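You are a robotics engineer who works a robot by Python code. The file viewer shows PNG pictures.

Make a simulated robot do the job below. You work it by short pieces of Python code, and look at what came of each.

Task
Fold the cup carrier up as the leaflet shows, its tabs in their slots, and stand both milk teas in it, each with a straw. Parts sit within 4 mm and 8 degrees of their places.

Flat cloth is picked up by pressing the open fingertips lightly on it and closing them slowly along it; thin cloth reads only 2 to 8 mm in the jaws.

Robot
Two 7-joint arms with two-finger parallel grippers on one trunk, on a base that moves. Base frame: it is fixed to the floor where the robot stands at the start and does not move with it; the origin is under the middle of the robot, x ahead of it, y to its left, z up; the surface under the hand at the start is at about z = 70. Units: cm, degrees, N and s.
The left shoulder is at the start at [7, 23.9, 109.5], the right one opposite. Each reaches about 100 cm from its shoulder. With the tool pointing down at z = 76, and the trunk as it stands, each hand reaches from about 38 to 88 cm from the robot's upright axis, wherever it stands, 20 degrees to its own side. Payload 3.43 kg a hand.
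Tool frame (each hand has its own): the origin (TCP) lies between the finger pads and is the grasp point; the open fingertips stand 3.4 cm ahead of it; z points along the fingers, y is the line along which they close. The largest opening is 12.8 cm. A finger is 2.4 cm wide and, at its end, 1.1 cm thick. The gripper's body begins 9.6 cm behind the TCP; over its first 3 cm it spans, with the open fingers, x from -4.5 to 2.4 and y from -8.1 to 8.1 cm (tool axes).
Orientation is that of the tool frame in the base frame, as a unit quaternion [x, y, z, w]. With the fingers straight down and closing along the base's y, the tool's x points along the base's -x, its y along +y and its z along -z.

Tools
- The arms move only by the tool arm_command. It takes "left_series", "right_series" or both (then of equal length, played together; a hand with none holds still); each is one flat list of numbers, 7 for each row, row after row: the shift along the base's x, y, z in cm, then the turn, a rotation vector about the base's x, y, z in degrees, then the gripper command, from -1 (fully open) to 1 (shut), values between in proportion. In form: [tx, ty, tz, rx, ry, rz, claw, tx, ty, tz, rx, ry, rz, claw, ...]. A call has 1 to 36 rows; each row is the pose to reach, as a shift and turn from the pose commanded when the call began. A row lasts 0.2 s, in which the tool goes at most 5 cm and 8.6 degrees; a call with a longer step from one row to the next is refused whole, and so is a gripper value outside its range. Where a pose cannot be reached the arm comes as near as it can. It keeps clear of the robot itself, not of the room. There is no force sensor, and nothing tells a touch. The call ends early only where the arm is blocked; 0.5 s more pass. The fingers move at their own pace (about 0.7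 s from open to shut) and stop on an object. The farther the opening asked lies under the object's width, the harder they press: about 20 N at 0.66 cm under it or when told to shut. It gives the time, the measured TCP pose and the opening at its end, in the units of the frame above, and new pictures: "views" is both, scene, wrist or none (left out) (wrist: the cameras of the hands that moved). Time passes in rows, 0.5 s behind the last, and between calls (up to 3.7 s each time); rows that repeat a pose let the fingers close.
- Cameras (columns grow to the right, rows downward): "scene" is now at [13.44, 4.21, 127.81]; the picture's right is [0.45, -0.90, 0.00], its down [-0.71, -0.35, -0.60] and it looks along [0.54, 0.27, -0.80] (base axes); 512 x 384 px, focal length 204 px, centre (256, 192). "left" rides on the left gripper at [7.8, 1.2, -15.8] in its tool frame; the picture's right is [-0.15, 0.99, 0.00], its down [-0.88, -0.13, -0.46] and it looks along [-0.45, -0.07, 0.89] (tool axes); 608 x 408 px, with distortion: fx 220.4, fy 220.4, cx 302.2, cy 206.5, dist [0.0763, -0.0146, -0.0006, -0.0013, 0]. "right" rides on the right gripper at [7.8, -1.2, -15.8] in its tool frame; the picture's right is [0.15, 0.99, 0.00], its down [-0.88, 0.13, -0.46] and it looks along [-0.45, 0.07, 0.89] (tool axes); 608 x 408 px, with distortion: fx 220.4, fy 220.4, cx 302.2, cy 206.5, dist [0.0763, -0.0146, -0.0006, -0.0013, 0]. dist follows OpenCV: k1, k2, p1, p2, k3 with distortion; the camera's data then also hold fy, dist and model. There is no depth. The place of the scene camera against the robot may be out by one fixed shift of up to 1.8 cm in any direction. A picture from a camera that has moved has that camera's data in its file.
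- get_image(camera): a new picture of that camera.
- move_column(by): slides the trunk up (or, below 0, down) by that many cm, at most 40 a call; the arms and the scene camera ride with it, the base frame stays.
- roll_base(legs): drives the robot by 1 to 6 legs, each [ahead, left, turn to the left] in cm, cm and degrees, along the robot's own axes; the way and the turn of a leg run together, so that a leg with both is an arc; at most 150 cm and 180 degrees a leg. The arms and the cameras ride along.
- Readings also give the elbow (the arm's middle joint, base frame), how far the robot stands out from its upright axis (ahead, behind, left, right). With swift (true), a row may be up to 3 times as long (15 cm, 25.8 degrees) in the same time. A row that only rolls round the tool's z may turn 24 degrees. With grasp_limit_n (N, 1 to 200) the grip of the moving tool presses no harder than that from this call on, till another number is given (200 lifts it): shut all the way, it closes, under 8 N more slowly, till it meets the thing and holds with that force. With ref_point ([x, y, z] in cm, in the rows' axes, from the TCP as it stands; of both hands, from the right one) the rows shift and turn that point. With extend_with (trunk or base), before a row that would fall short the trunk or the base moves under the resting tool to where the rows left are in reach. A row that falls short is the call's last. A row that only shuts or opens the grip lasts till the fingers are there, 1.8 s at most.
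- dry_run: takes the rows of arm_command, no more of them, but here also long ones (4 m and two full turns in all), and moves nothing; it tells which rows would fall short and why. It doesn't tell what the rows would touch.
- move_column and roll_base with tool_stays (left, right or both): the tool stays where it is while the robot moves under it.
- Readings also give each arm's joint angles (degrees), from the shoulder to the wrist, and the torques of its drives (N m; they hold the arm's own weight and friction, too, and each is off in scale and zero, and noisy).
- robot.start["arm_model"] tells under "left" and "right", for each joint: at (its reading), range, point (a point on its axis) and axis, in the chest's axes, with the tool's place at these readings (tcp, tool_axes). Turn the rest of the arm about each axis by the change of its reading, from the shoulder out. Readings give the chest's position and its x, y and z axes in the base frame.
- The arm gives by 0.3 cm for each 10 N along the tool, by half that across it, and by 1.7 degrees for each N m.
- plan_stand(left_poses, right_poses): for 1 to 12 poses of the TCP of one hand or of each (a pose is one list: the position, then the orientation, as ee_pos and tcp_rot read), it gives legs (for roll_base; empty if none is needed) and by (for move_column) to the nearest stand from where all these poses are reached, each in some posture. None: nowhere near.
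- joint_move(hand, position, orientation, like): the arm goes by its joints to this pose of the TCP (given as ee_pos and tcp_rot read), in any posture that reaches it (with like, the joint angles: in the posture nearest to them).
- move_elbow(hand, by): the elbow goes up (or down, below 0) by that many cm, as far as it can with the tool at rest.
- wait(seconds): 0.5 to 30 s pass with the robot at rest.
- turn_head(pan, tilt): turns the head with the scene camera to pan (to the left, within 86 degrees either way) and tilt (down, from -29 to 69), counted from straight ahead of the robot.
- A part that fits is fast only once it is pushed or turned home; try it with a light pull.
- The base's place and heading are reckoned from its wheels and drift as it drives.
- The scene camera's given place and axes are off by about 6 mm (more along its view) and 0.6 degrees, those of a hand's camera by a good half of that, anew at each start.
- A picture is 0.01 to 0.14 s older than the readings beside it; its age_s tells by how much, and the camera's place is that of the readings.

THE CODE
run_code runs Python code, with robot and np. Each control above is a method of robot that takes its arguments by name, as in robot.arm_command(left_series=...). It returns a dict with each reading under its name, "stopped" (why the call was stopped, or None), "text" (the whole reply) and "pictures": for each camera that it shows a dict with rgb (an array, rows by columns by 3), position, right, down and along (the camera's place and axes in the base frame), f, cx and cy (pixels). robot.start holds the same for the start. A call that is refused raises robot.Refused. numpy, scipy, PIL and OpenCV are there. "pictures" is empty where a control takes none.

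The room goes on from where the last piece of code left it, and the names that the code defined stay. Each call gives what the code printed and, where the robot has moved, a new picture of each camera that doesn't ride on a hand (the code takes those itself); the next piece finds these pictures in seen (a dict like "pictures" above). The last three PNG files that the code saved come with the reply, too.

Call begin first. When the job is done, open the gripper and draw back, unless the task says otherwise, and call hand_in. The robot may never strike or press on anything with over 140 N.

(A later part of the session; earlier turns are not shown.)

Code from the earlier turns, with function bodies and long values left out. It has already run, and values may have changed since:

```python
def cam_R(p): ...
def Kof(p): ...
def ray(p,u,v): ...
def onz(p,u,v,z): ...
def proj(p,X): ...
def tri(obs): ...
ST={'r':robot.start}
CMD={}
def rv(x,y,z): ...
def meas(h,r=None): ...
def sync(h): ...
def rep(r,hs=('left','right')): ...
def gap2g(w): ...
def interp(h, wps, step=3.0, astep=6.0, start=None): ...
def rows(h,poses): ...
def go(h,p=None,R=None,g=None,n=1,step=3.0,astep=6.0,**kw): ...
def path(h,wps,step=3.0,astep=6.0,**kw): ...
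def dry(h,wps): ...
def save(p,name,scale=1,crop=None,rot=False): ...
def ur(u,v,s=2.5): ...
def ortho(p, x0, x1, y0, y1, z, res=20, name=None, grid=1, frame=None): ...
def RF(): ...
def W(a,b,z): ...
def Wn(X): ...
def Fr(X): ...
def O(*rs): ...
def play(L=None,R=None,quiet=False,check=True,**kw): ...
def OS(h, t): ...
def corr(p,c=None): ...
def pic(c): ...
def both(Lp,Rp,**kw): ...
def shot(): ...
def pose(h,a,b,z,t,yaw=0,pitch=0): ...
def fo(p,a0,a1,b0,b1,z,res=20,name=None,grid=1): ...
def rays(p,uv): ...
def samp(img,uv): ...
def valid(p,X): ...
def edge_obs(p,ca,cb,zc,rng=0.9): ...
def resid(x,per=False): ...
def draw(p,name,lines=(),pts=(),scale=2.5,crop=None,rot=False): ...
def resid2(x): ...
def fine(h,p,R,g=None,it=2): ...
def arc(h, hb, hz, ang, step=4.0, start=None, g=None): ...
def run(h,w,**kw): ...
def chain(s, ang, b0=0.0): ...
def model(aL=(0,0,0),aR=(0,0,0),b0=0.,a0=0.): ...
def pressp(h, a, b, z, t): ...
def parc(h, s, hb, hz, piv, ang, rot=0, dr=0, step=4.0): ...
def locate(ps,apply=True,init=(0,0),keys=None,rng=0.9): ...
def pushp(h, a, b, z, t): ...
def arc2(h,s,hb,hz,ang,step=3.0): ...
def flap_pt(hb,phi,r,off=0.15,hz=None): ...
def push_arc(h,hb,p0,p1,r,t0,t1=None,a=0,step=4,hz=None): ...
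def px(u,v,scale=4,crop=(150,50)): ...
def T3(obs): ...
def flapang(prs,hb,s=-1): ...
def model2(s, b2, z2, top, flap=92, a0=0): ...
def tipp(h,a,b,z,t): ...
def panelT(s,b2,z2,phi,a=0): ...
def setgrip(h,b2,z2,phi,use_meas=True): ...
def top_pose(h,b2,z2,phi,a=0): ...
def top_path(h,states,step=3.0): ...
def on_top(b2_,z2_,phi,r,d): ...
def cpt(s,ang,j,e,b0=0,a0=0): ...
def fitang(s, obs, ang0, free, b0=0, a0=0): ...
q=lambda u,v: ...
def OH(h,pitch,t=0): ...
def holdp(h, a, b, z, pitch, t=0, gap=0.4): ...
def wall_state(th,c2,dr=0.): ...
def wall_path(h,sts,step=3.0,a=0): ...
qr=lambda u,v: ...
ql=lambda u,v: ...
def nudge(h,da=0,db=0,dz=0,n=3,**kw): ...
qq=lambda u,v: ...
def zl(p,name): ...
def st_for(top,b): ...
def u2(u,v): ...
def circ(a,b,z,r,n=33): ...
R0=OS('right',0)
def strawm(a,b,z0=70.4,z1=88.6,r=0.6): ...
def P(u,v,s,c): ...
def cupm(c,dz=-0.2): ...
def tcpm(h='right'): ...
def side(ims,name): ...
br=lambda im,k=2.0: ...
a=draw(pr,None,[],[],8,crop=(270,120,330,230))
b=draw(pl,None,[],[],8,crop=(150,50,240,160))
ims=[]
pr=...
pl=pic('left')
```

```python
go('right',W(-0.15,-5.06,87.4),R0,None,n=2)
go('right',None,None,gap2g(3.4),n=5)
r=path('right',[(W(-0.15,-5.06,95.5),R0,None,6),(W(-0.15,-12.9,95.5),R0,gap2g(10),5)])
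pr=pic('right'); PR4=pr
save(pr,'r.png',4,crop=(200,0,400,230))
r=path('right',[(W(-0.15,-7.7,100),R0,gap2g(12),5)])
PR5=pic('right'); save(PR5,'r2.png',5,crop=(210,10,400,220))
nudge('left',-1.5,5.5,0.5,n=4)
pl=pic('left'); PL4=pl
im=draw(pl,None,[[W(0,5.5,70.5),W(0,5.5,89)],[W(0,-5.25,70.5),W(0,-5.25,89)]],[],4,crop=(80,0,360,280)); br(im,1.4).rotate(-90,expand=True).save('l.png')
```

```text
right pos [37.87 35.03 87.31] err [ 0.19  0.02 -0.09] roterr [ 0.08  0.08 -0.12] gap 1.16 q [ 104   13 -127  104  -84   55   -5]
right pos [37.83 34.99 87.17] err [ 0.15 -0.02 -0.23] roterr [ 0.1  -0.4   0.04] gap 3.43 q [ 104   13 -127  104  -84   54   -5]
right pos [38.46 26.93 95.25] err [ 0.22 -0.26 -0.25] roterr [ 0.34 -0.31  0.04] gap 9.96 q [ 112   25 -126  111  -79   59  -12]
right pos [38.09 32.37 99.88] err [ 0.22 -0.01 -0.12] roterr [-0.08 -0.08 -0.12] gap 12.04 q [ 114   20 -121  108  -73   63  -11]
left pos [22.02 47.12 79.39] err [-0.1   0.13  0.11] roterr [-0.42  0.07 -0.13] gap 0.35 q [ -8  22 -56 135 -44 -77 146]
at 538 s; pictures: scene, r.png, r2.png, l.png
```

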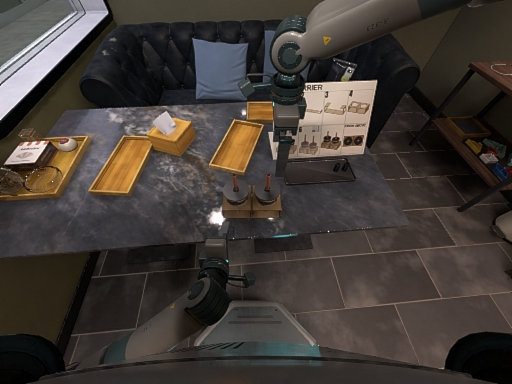

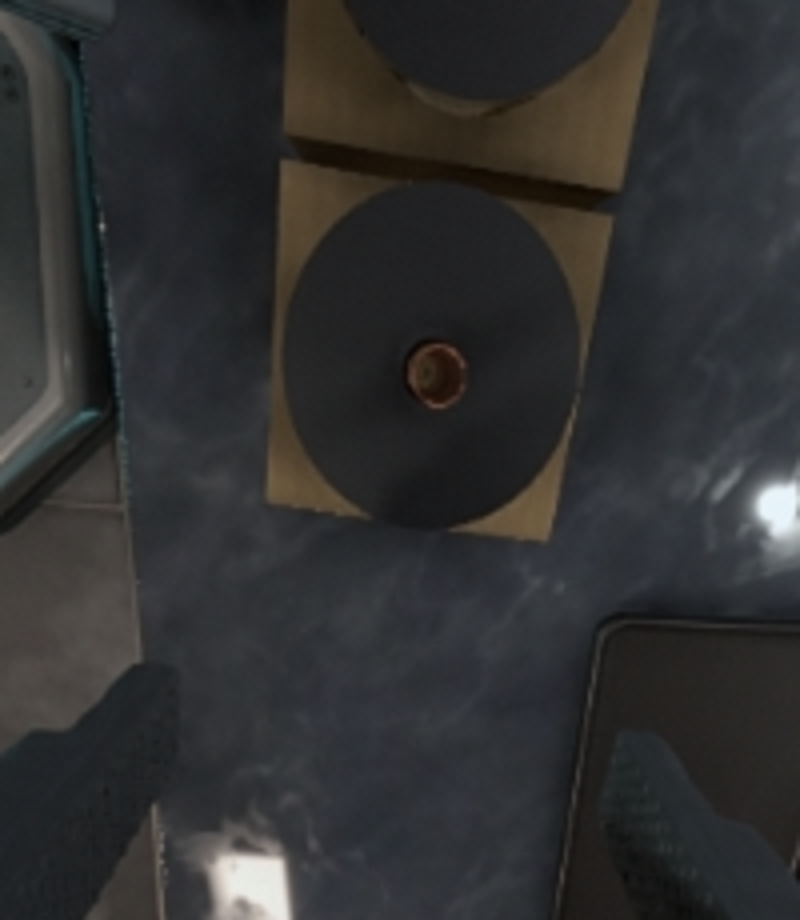

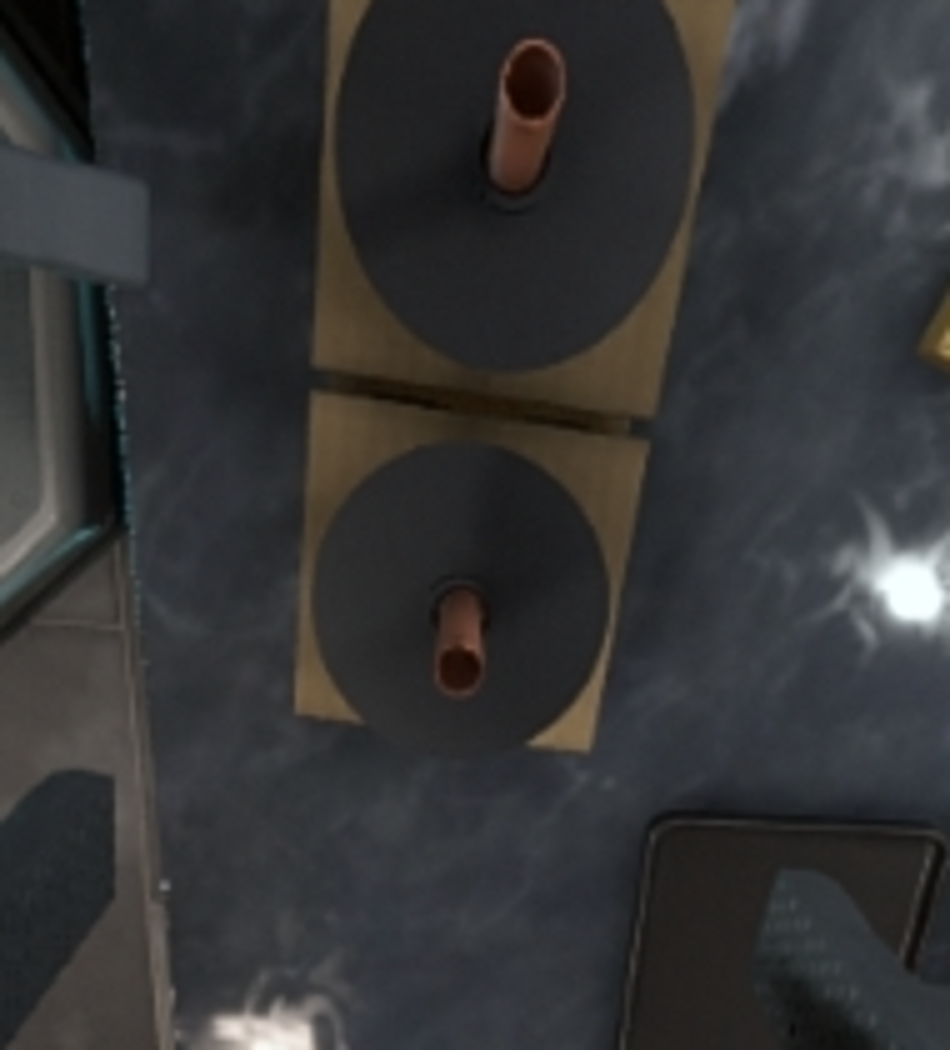

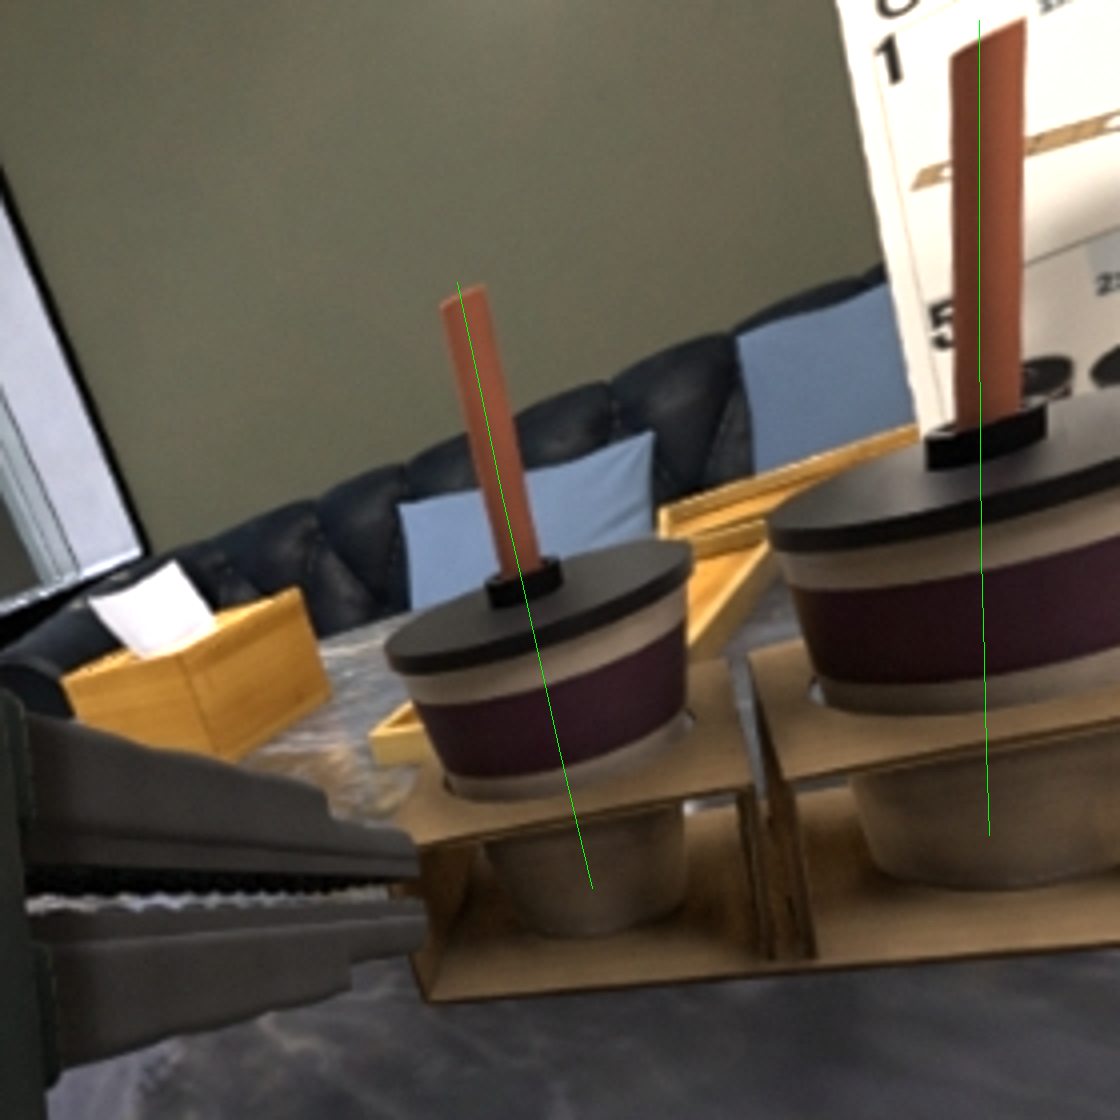

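```python
im=draw(PL4,None,[],[],10,crop=(255,55,335,125)); br(im,2.0).rotate(-90,expand=True).save('t.png')
print(Fr(meas('left')[0]))
r=go('right',W(-2,-22,104),R0,-1,n=6,grasp_limit_n=200)
p=CMD['left']['p']+RF().apply([-3,6,12])
r=go('left',p,None,None,n=8)
r=go('left',None,None,-1,n=5)
robot.wait(seconds=3)
pl=pic('left'); pr=pic('right'); ps=pic('scene')
im=draw(pl,None,[],[],3,crop=(100,0,480,300)); br(im,1.3).rotate(-90,expand=True).save('l.png')
save(ps,'s.png',6,crop=(190,100,390,240))
```

```text
[-14.9    8.14  79.39]
right pos [ 37.2   17.89 103.81] err [ 0.15 -0.09 -0.19] roterr [ 0.34 -0.31  0.12] gap 12.55 q [ 122   39 -124  118  -74   68  -22]
Traceback (most recent call last):
  File "code104", line 5, in <module>
    r=go('left',p,None,None,n=8)
  File "code3", line 63, in go
    return play(L=w,**kw) if h=='left' else play(R=w,**kw)
           ~~~~^^^^^^^^^^
  File "code11", line 19, in play
    if 'short' in t or 'every row is in reach' not in t: raise RuntimeError('DRY: '+t)
                                                         ^^^^^^^^^^^^^^^^^^^^^^^^^^^^^
RuntimeError: DRY: left hand would fall short: row 4, 5, 6, 7, 8 (row 4: joint 4 at its end (1 is at the shoulder); short by 1.5 cm and 0.0 degrees; the last pose is in reach with the trunk moved by 10.0 cm; with extend_with the robot looks for a place from which the rows are in reach)
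at 540 s; pictures: scene, t.png
```

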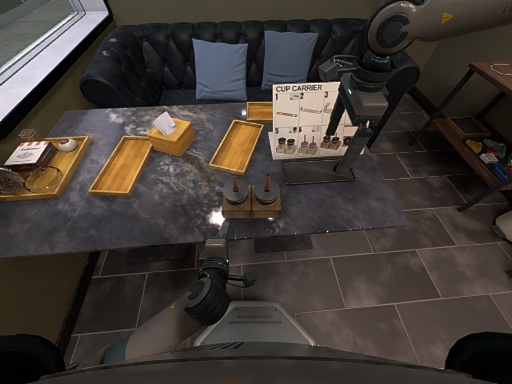

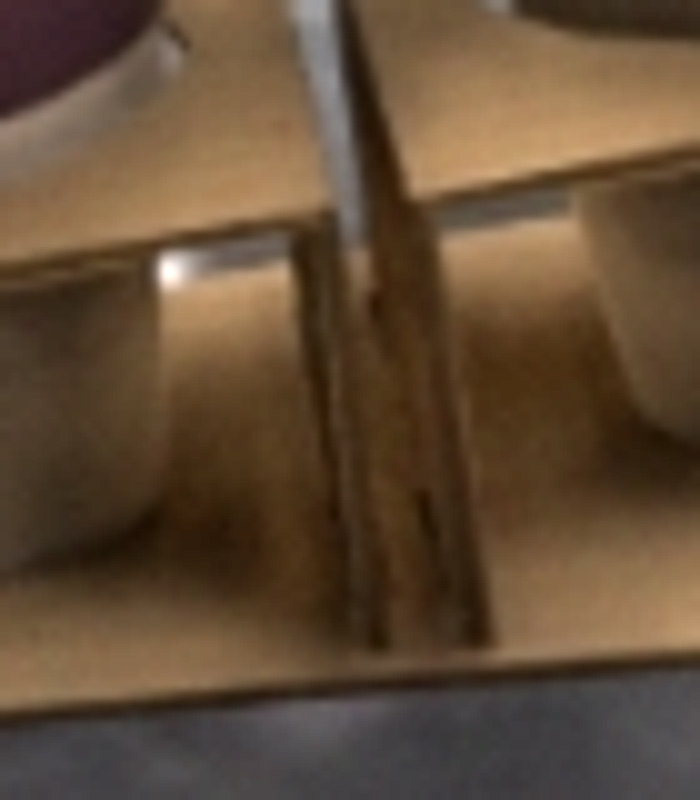

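```python
for d in ([1,14,8],[2,12,8],[3,10,8],[0,8,3]):
    try:
        r=go('left',CMD['left']['p']+RF().apply(d),None,None,n=8); print('moved',d); break
    except RuntimeError as e: print(d,str(e)[:120])
r=go('left',None,None,-1,n=5)
r=robot.wait(seconds=3); print(r['text'])
pl=pic('left'); pr=pic('right'); ps=pic('scene')
save(ps,'s.png',6,crop=(190,100,390,240))
save(pr,'r.png',2)
```

```text
[1, 14, 8] DRY: left hand would fall short: row 5, 6, 7, 8 (row 5: joint 4 at its end (1 is at the shoulder); short by 2.2 cm and 0
[2, 12, 8] DRY: left hand would fall short: row 5, 6, 7, 8 (row 5: joint 4 at its end (1 is at the shoulder); short by 1.1 cm and 0
[3, 10, 8] DRY: left hand would fall short: row 6, 7, 8 (row 6: joint 4 at its end (1 is at the shoulder); short by 1.7 cm and 0.0 
left pos [21.39 55.05 82.28] err [-0.15  0.08 -0.  ] roterr [-0.42  0.07 -0.13] gap 0.35 q [ -9  34 -49 143 -36 -77 147]
moved [0, 8, 3]
left pos [21.39 55.09 82.29] err [-0.15  0.12  0.01] roterr [-0.27 -0.07 -0.23] gap 12.74 q [-10  34 -49 143 -36 -76 148]
clock: 547.1
left_ee_pos: [21.39, 55.1, 82.29]
left_tcp_rot: [0.633, -0.59, 0.343, -0.364]
left_finger_gap: 12.74
left_joint angles: [-9.5, 34.1, -49.1, 143.4, -36.2, -76.5, 147.5]
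left_joint torques: [2.87, 6.07, 1.22, 8.29, -0.81, 0.45, 0.04]
left_elbow: [-17.6, 80.87, 85.63]
right_ee_pos: [37.34, 17.95, 103.85]
right_tcp_rot: [0.681, 0.732, 0.002, 0.001]
right_finger_gap: 12.55
right_joint angles: [121.7, 39.2, -124.2, 117.4, -73.6, 68.3, -21.8]
right_joint torques: [24.4, -2.89, 11.48, -4.59, 0.05, -0.04, -0.39]
right_elbow: [23.86, -11.4, 139.35]
trunk travel left (down, up): [-70.3, 23.7]
robot x, y, heading: [-17.12, 34.48, 4.4]
stands out: [61.0, 29.9, 54.3, 57.3]
chest position: [-16.87, 34.49, 122.31]
chest axes: [[0.9968, 0.0796, -0.0025], [-0.0796, 0.9968, 0.0002], [0.0025, 0.0, 1.0]]
head pan, tilt: [0.0, 55.1]
at 547 s; pictures: scene, s.png, r.png
```

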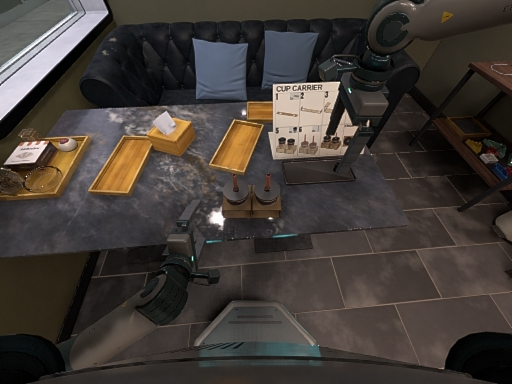

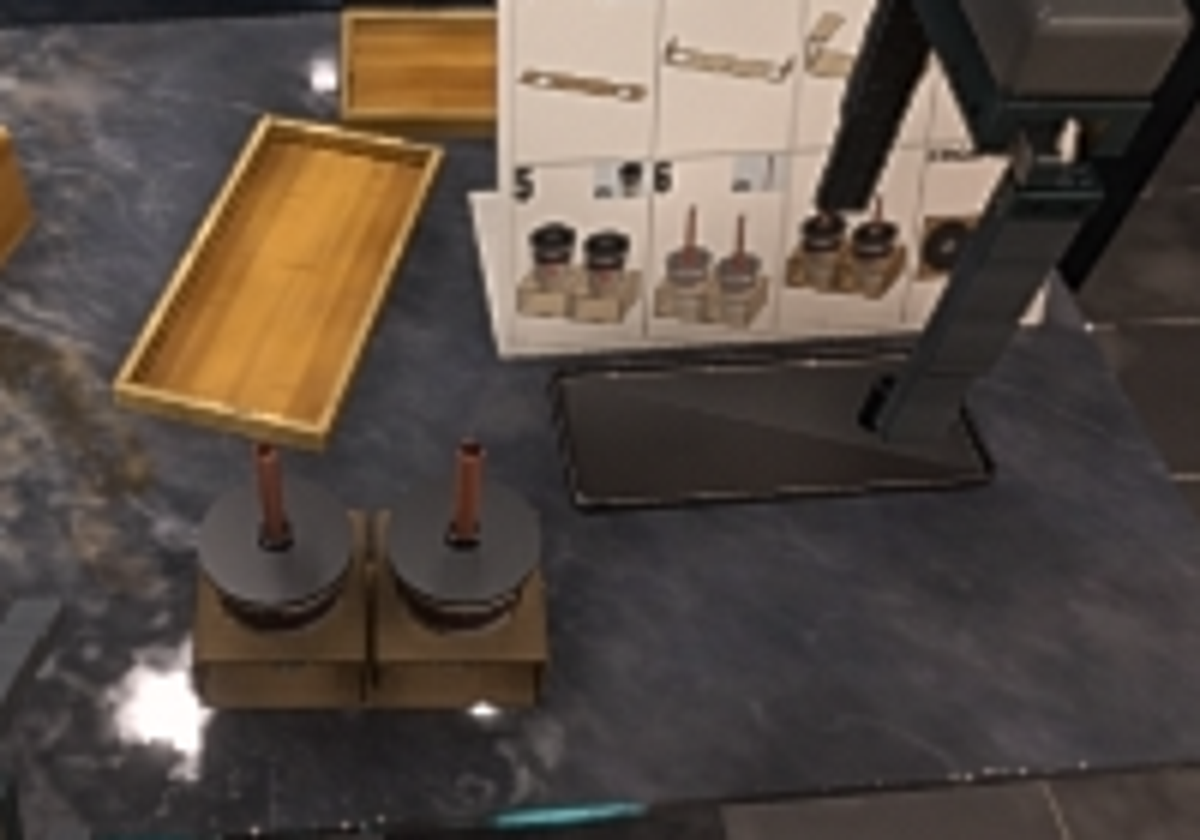

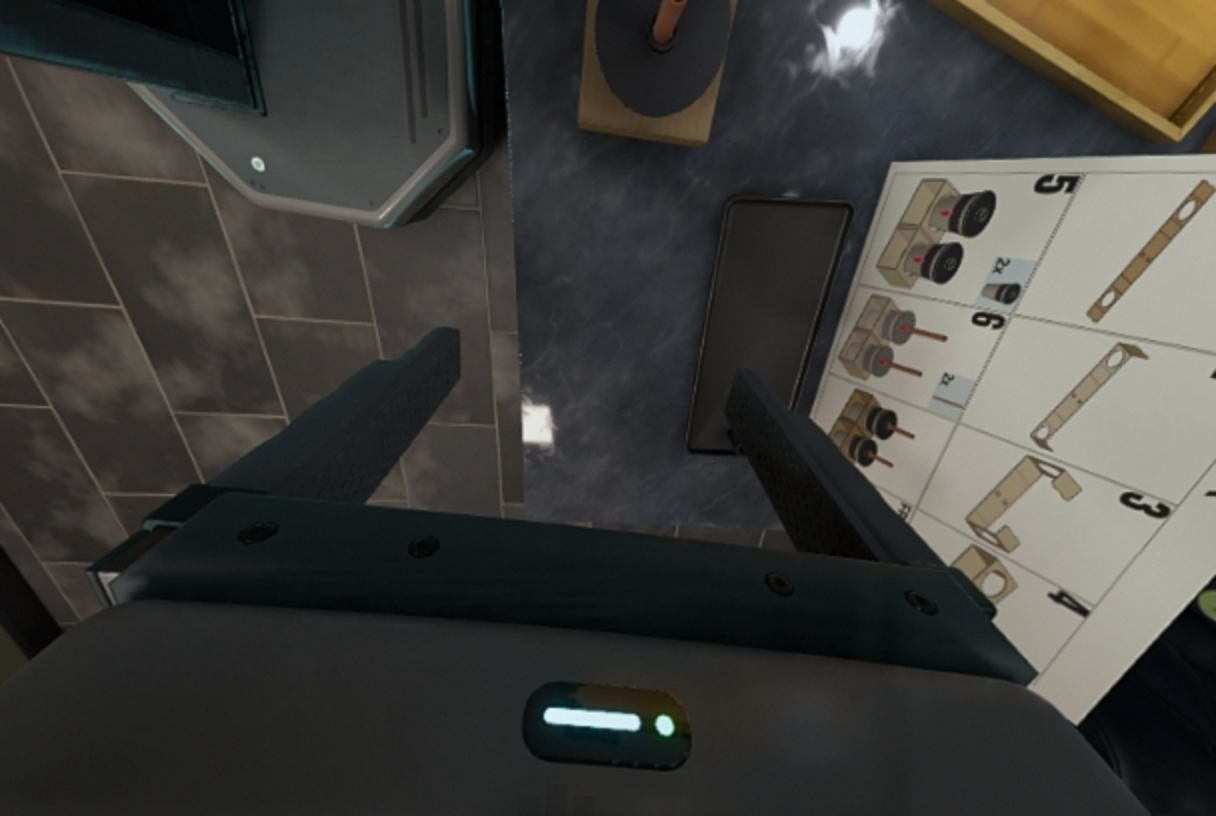

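```python
r=robot.move_column(by=10,tool_stays='right'); print(r['stopped'], r['left_ee_pos'], r['right_ee_pos'])
r=robot.wait(seconds=2); ST['r']=r
pl=pic('left'); ps=pic('scene')
save(ps,'s.png',6,crop=(190,110,390,250))
im=draw(pl,None,[],[],3,crop=(150,0,480,200)); br(im,1.3).rotate(-90,expand=True).save('l.png')
```

```text
None [21.42, 54.83, 92.26] [37.31, 17.9, 103.66]
at 551 s; pictures: scene, s.png, l.png
```

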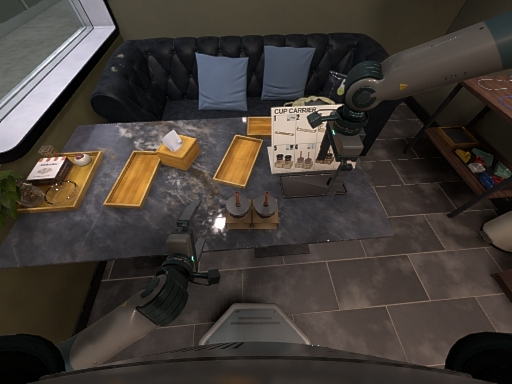

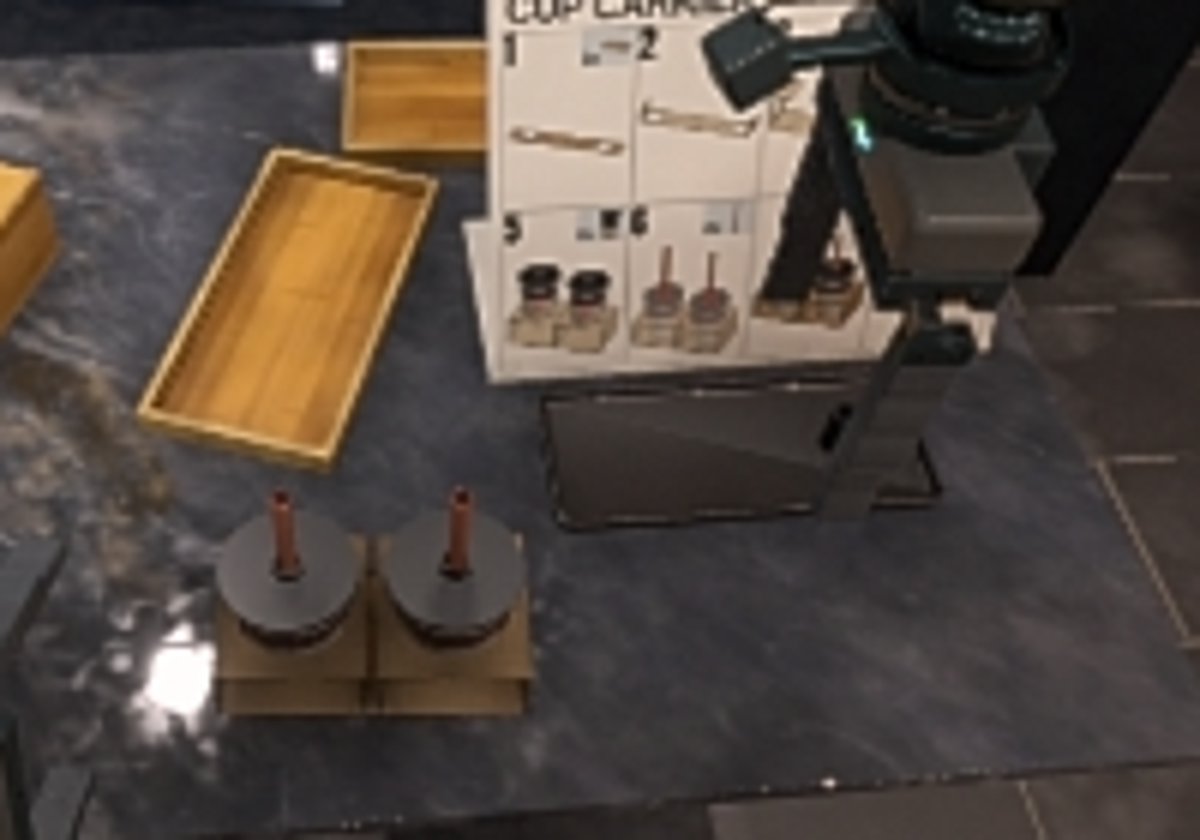

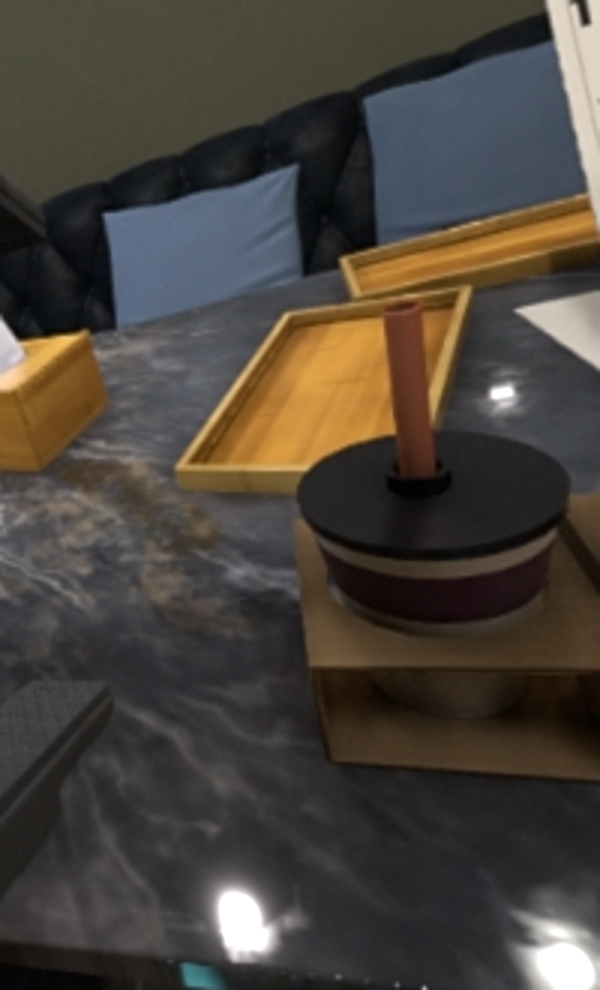

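Request:
hand_in()

```text
Handed in.
```

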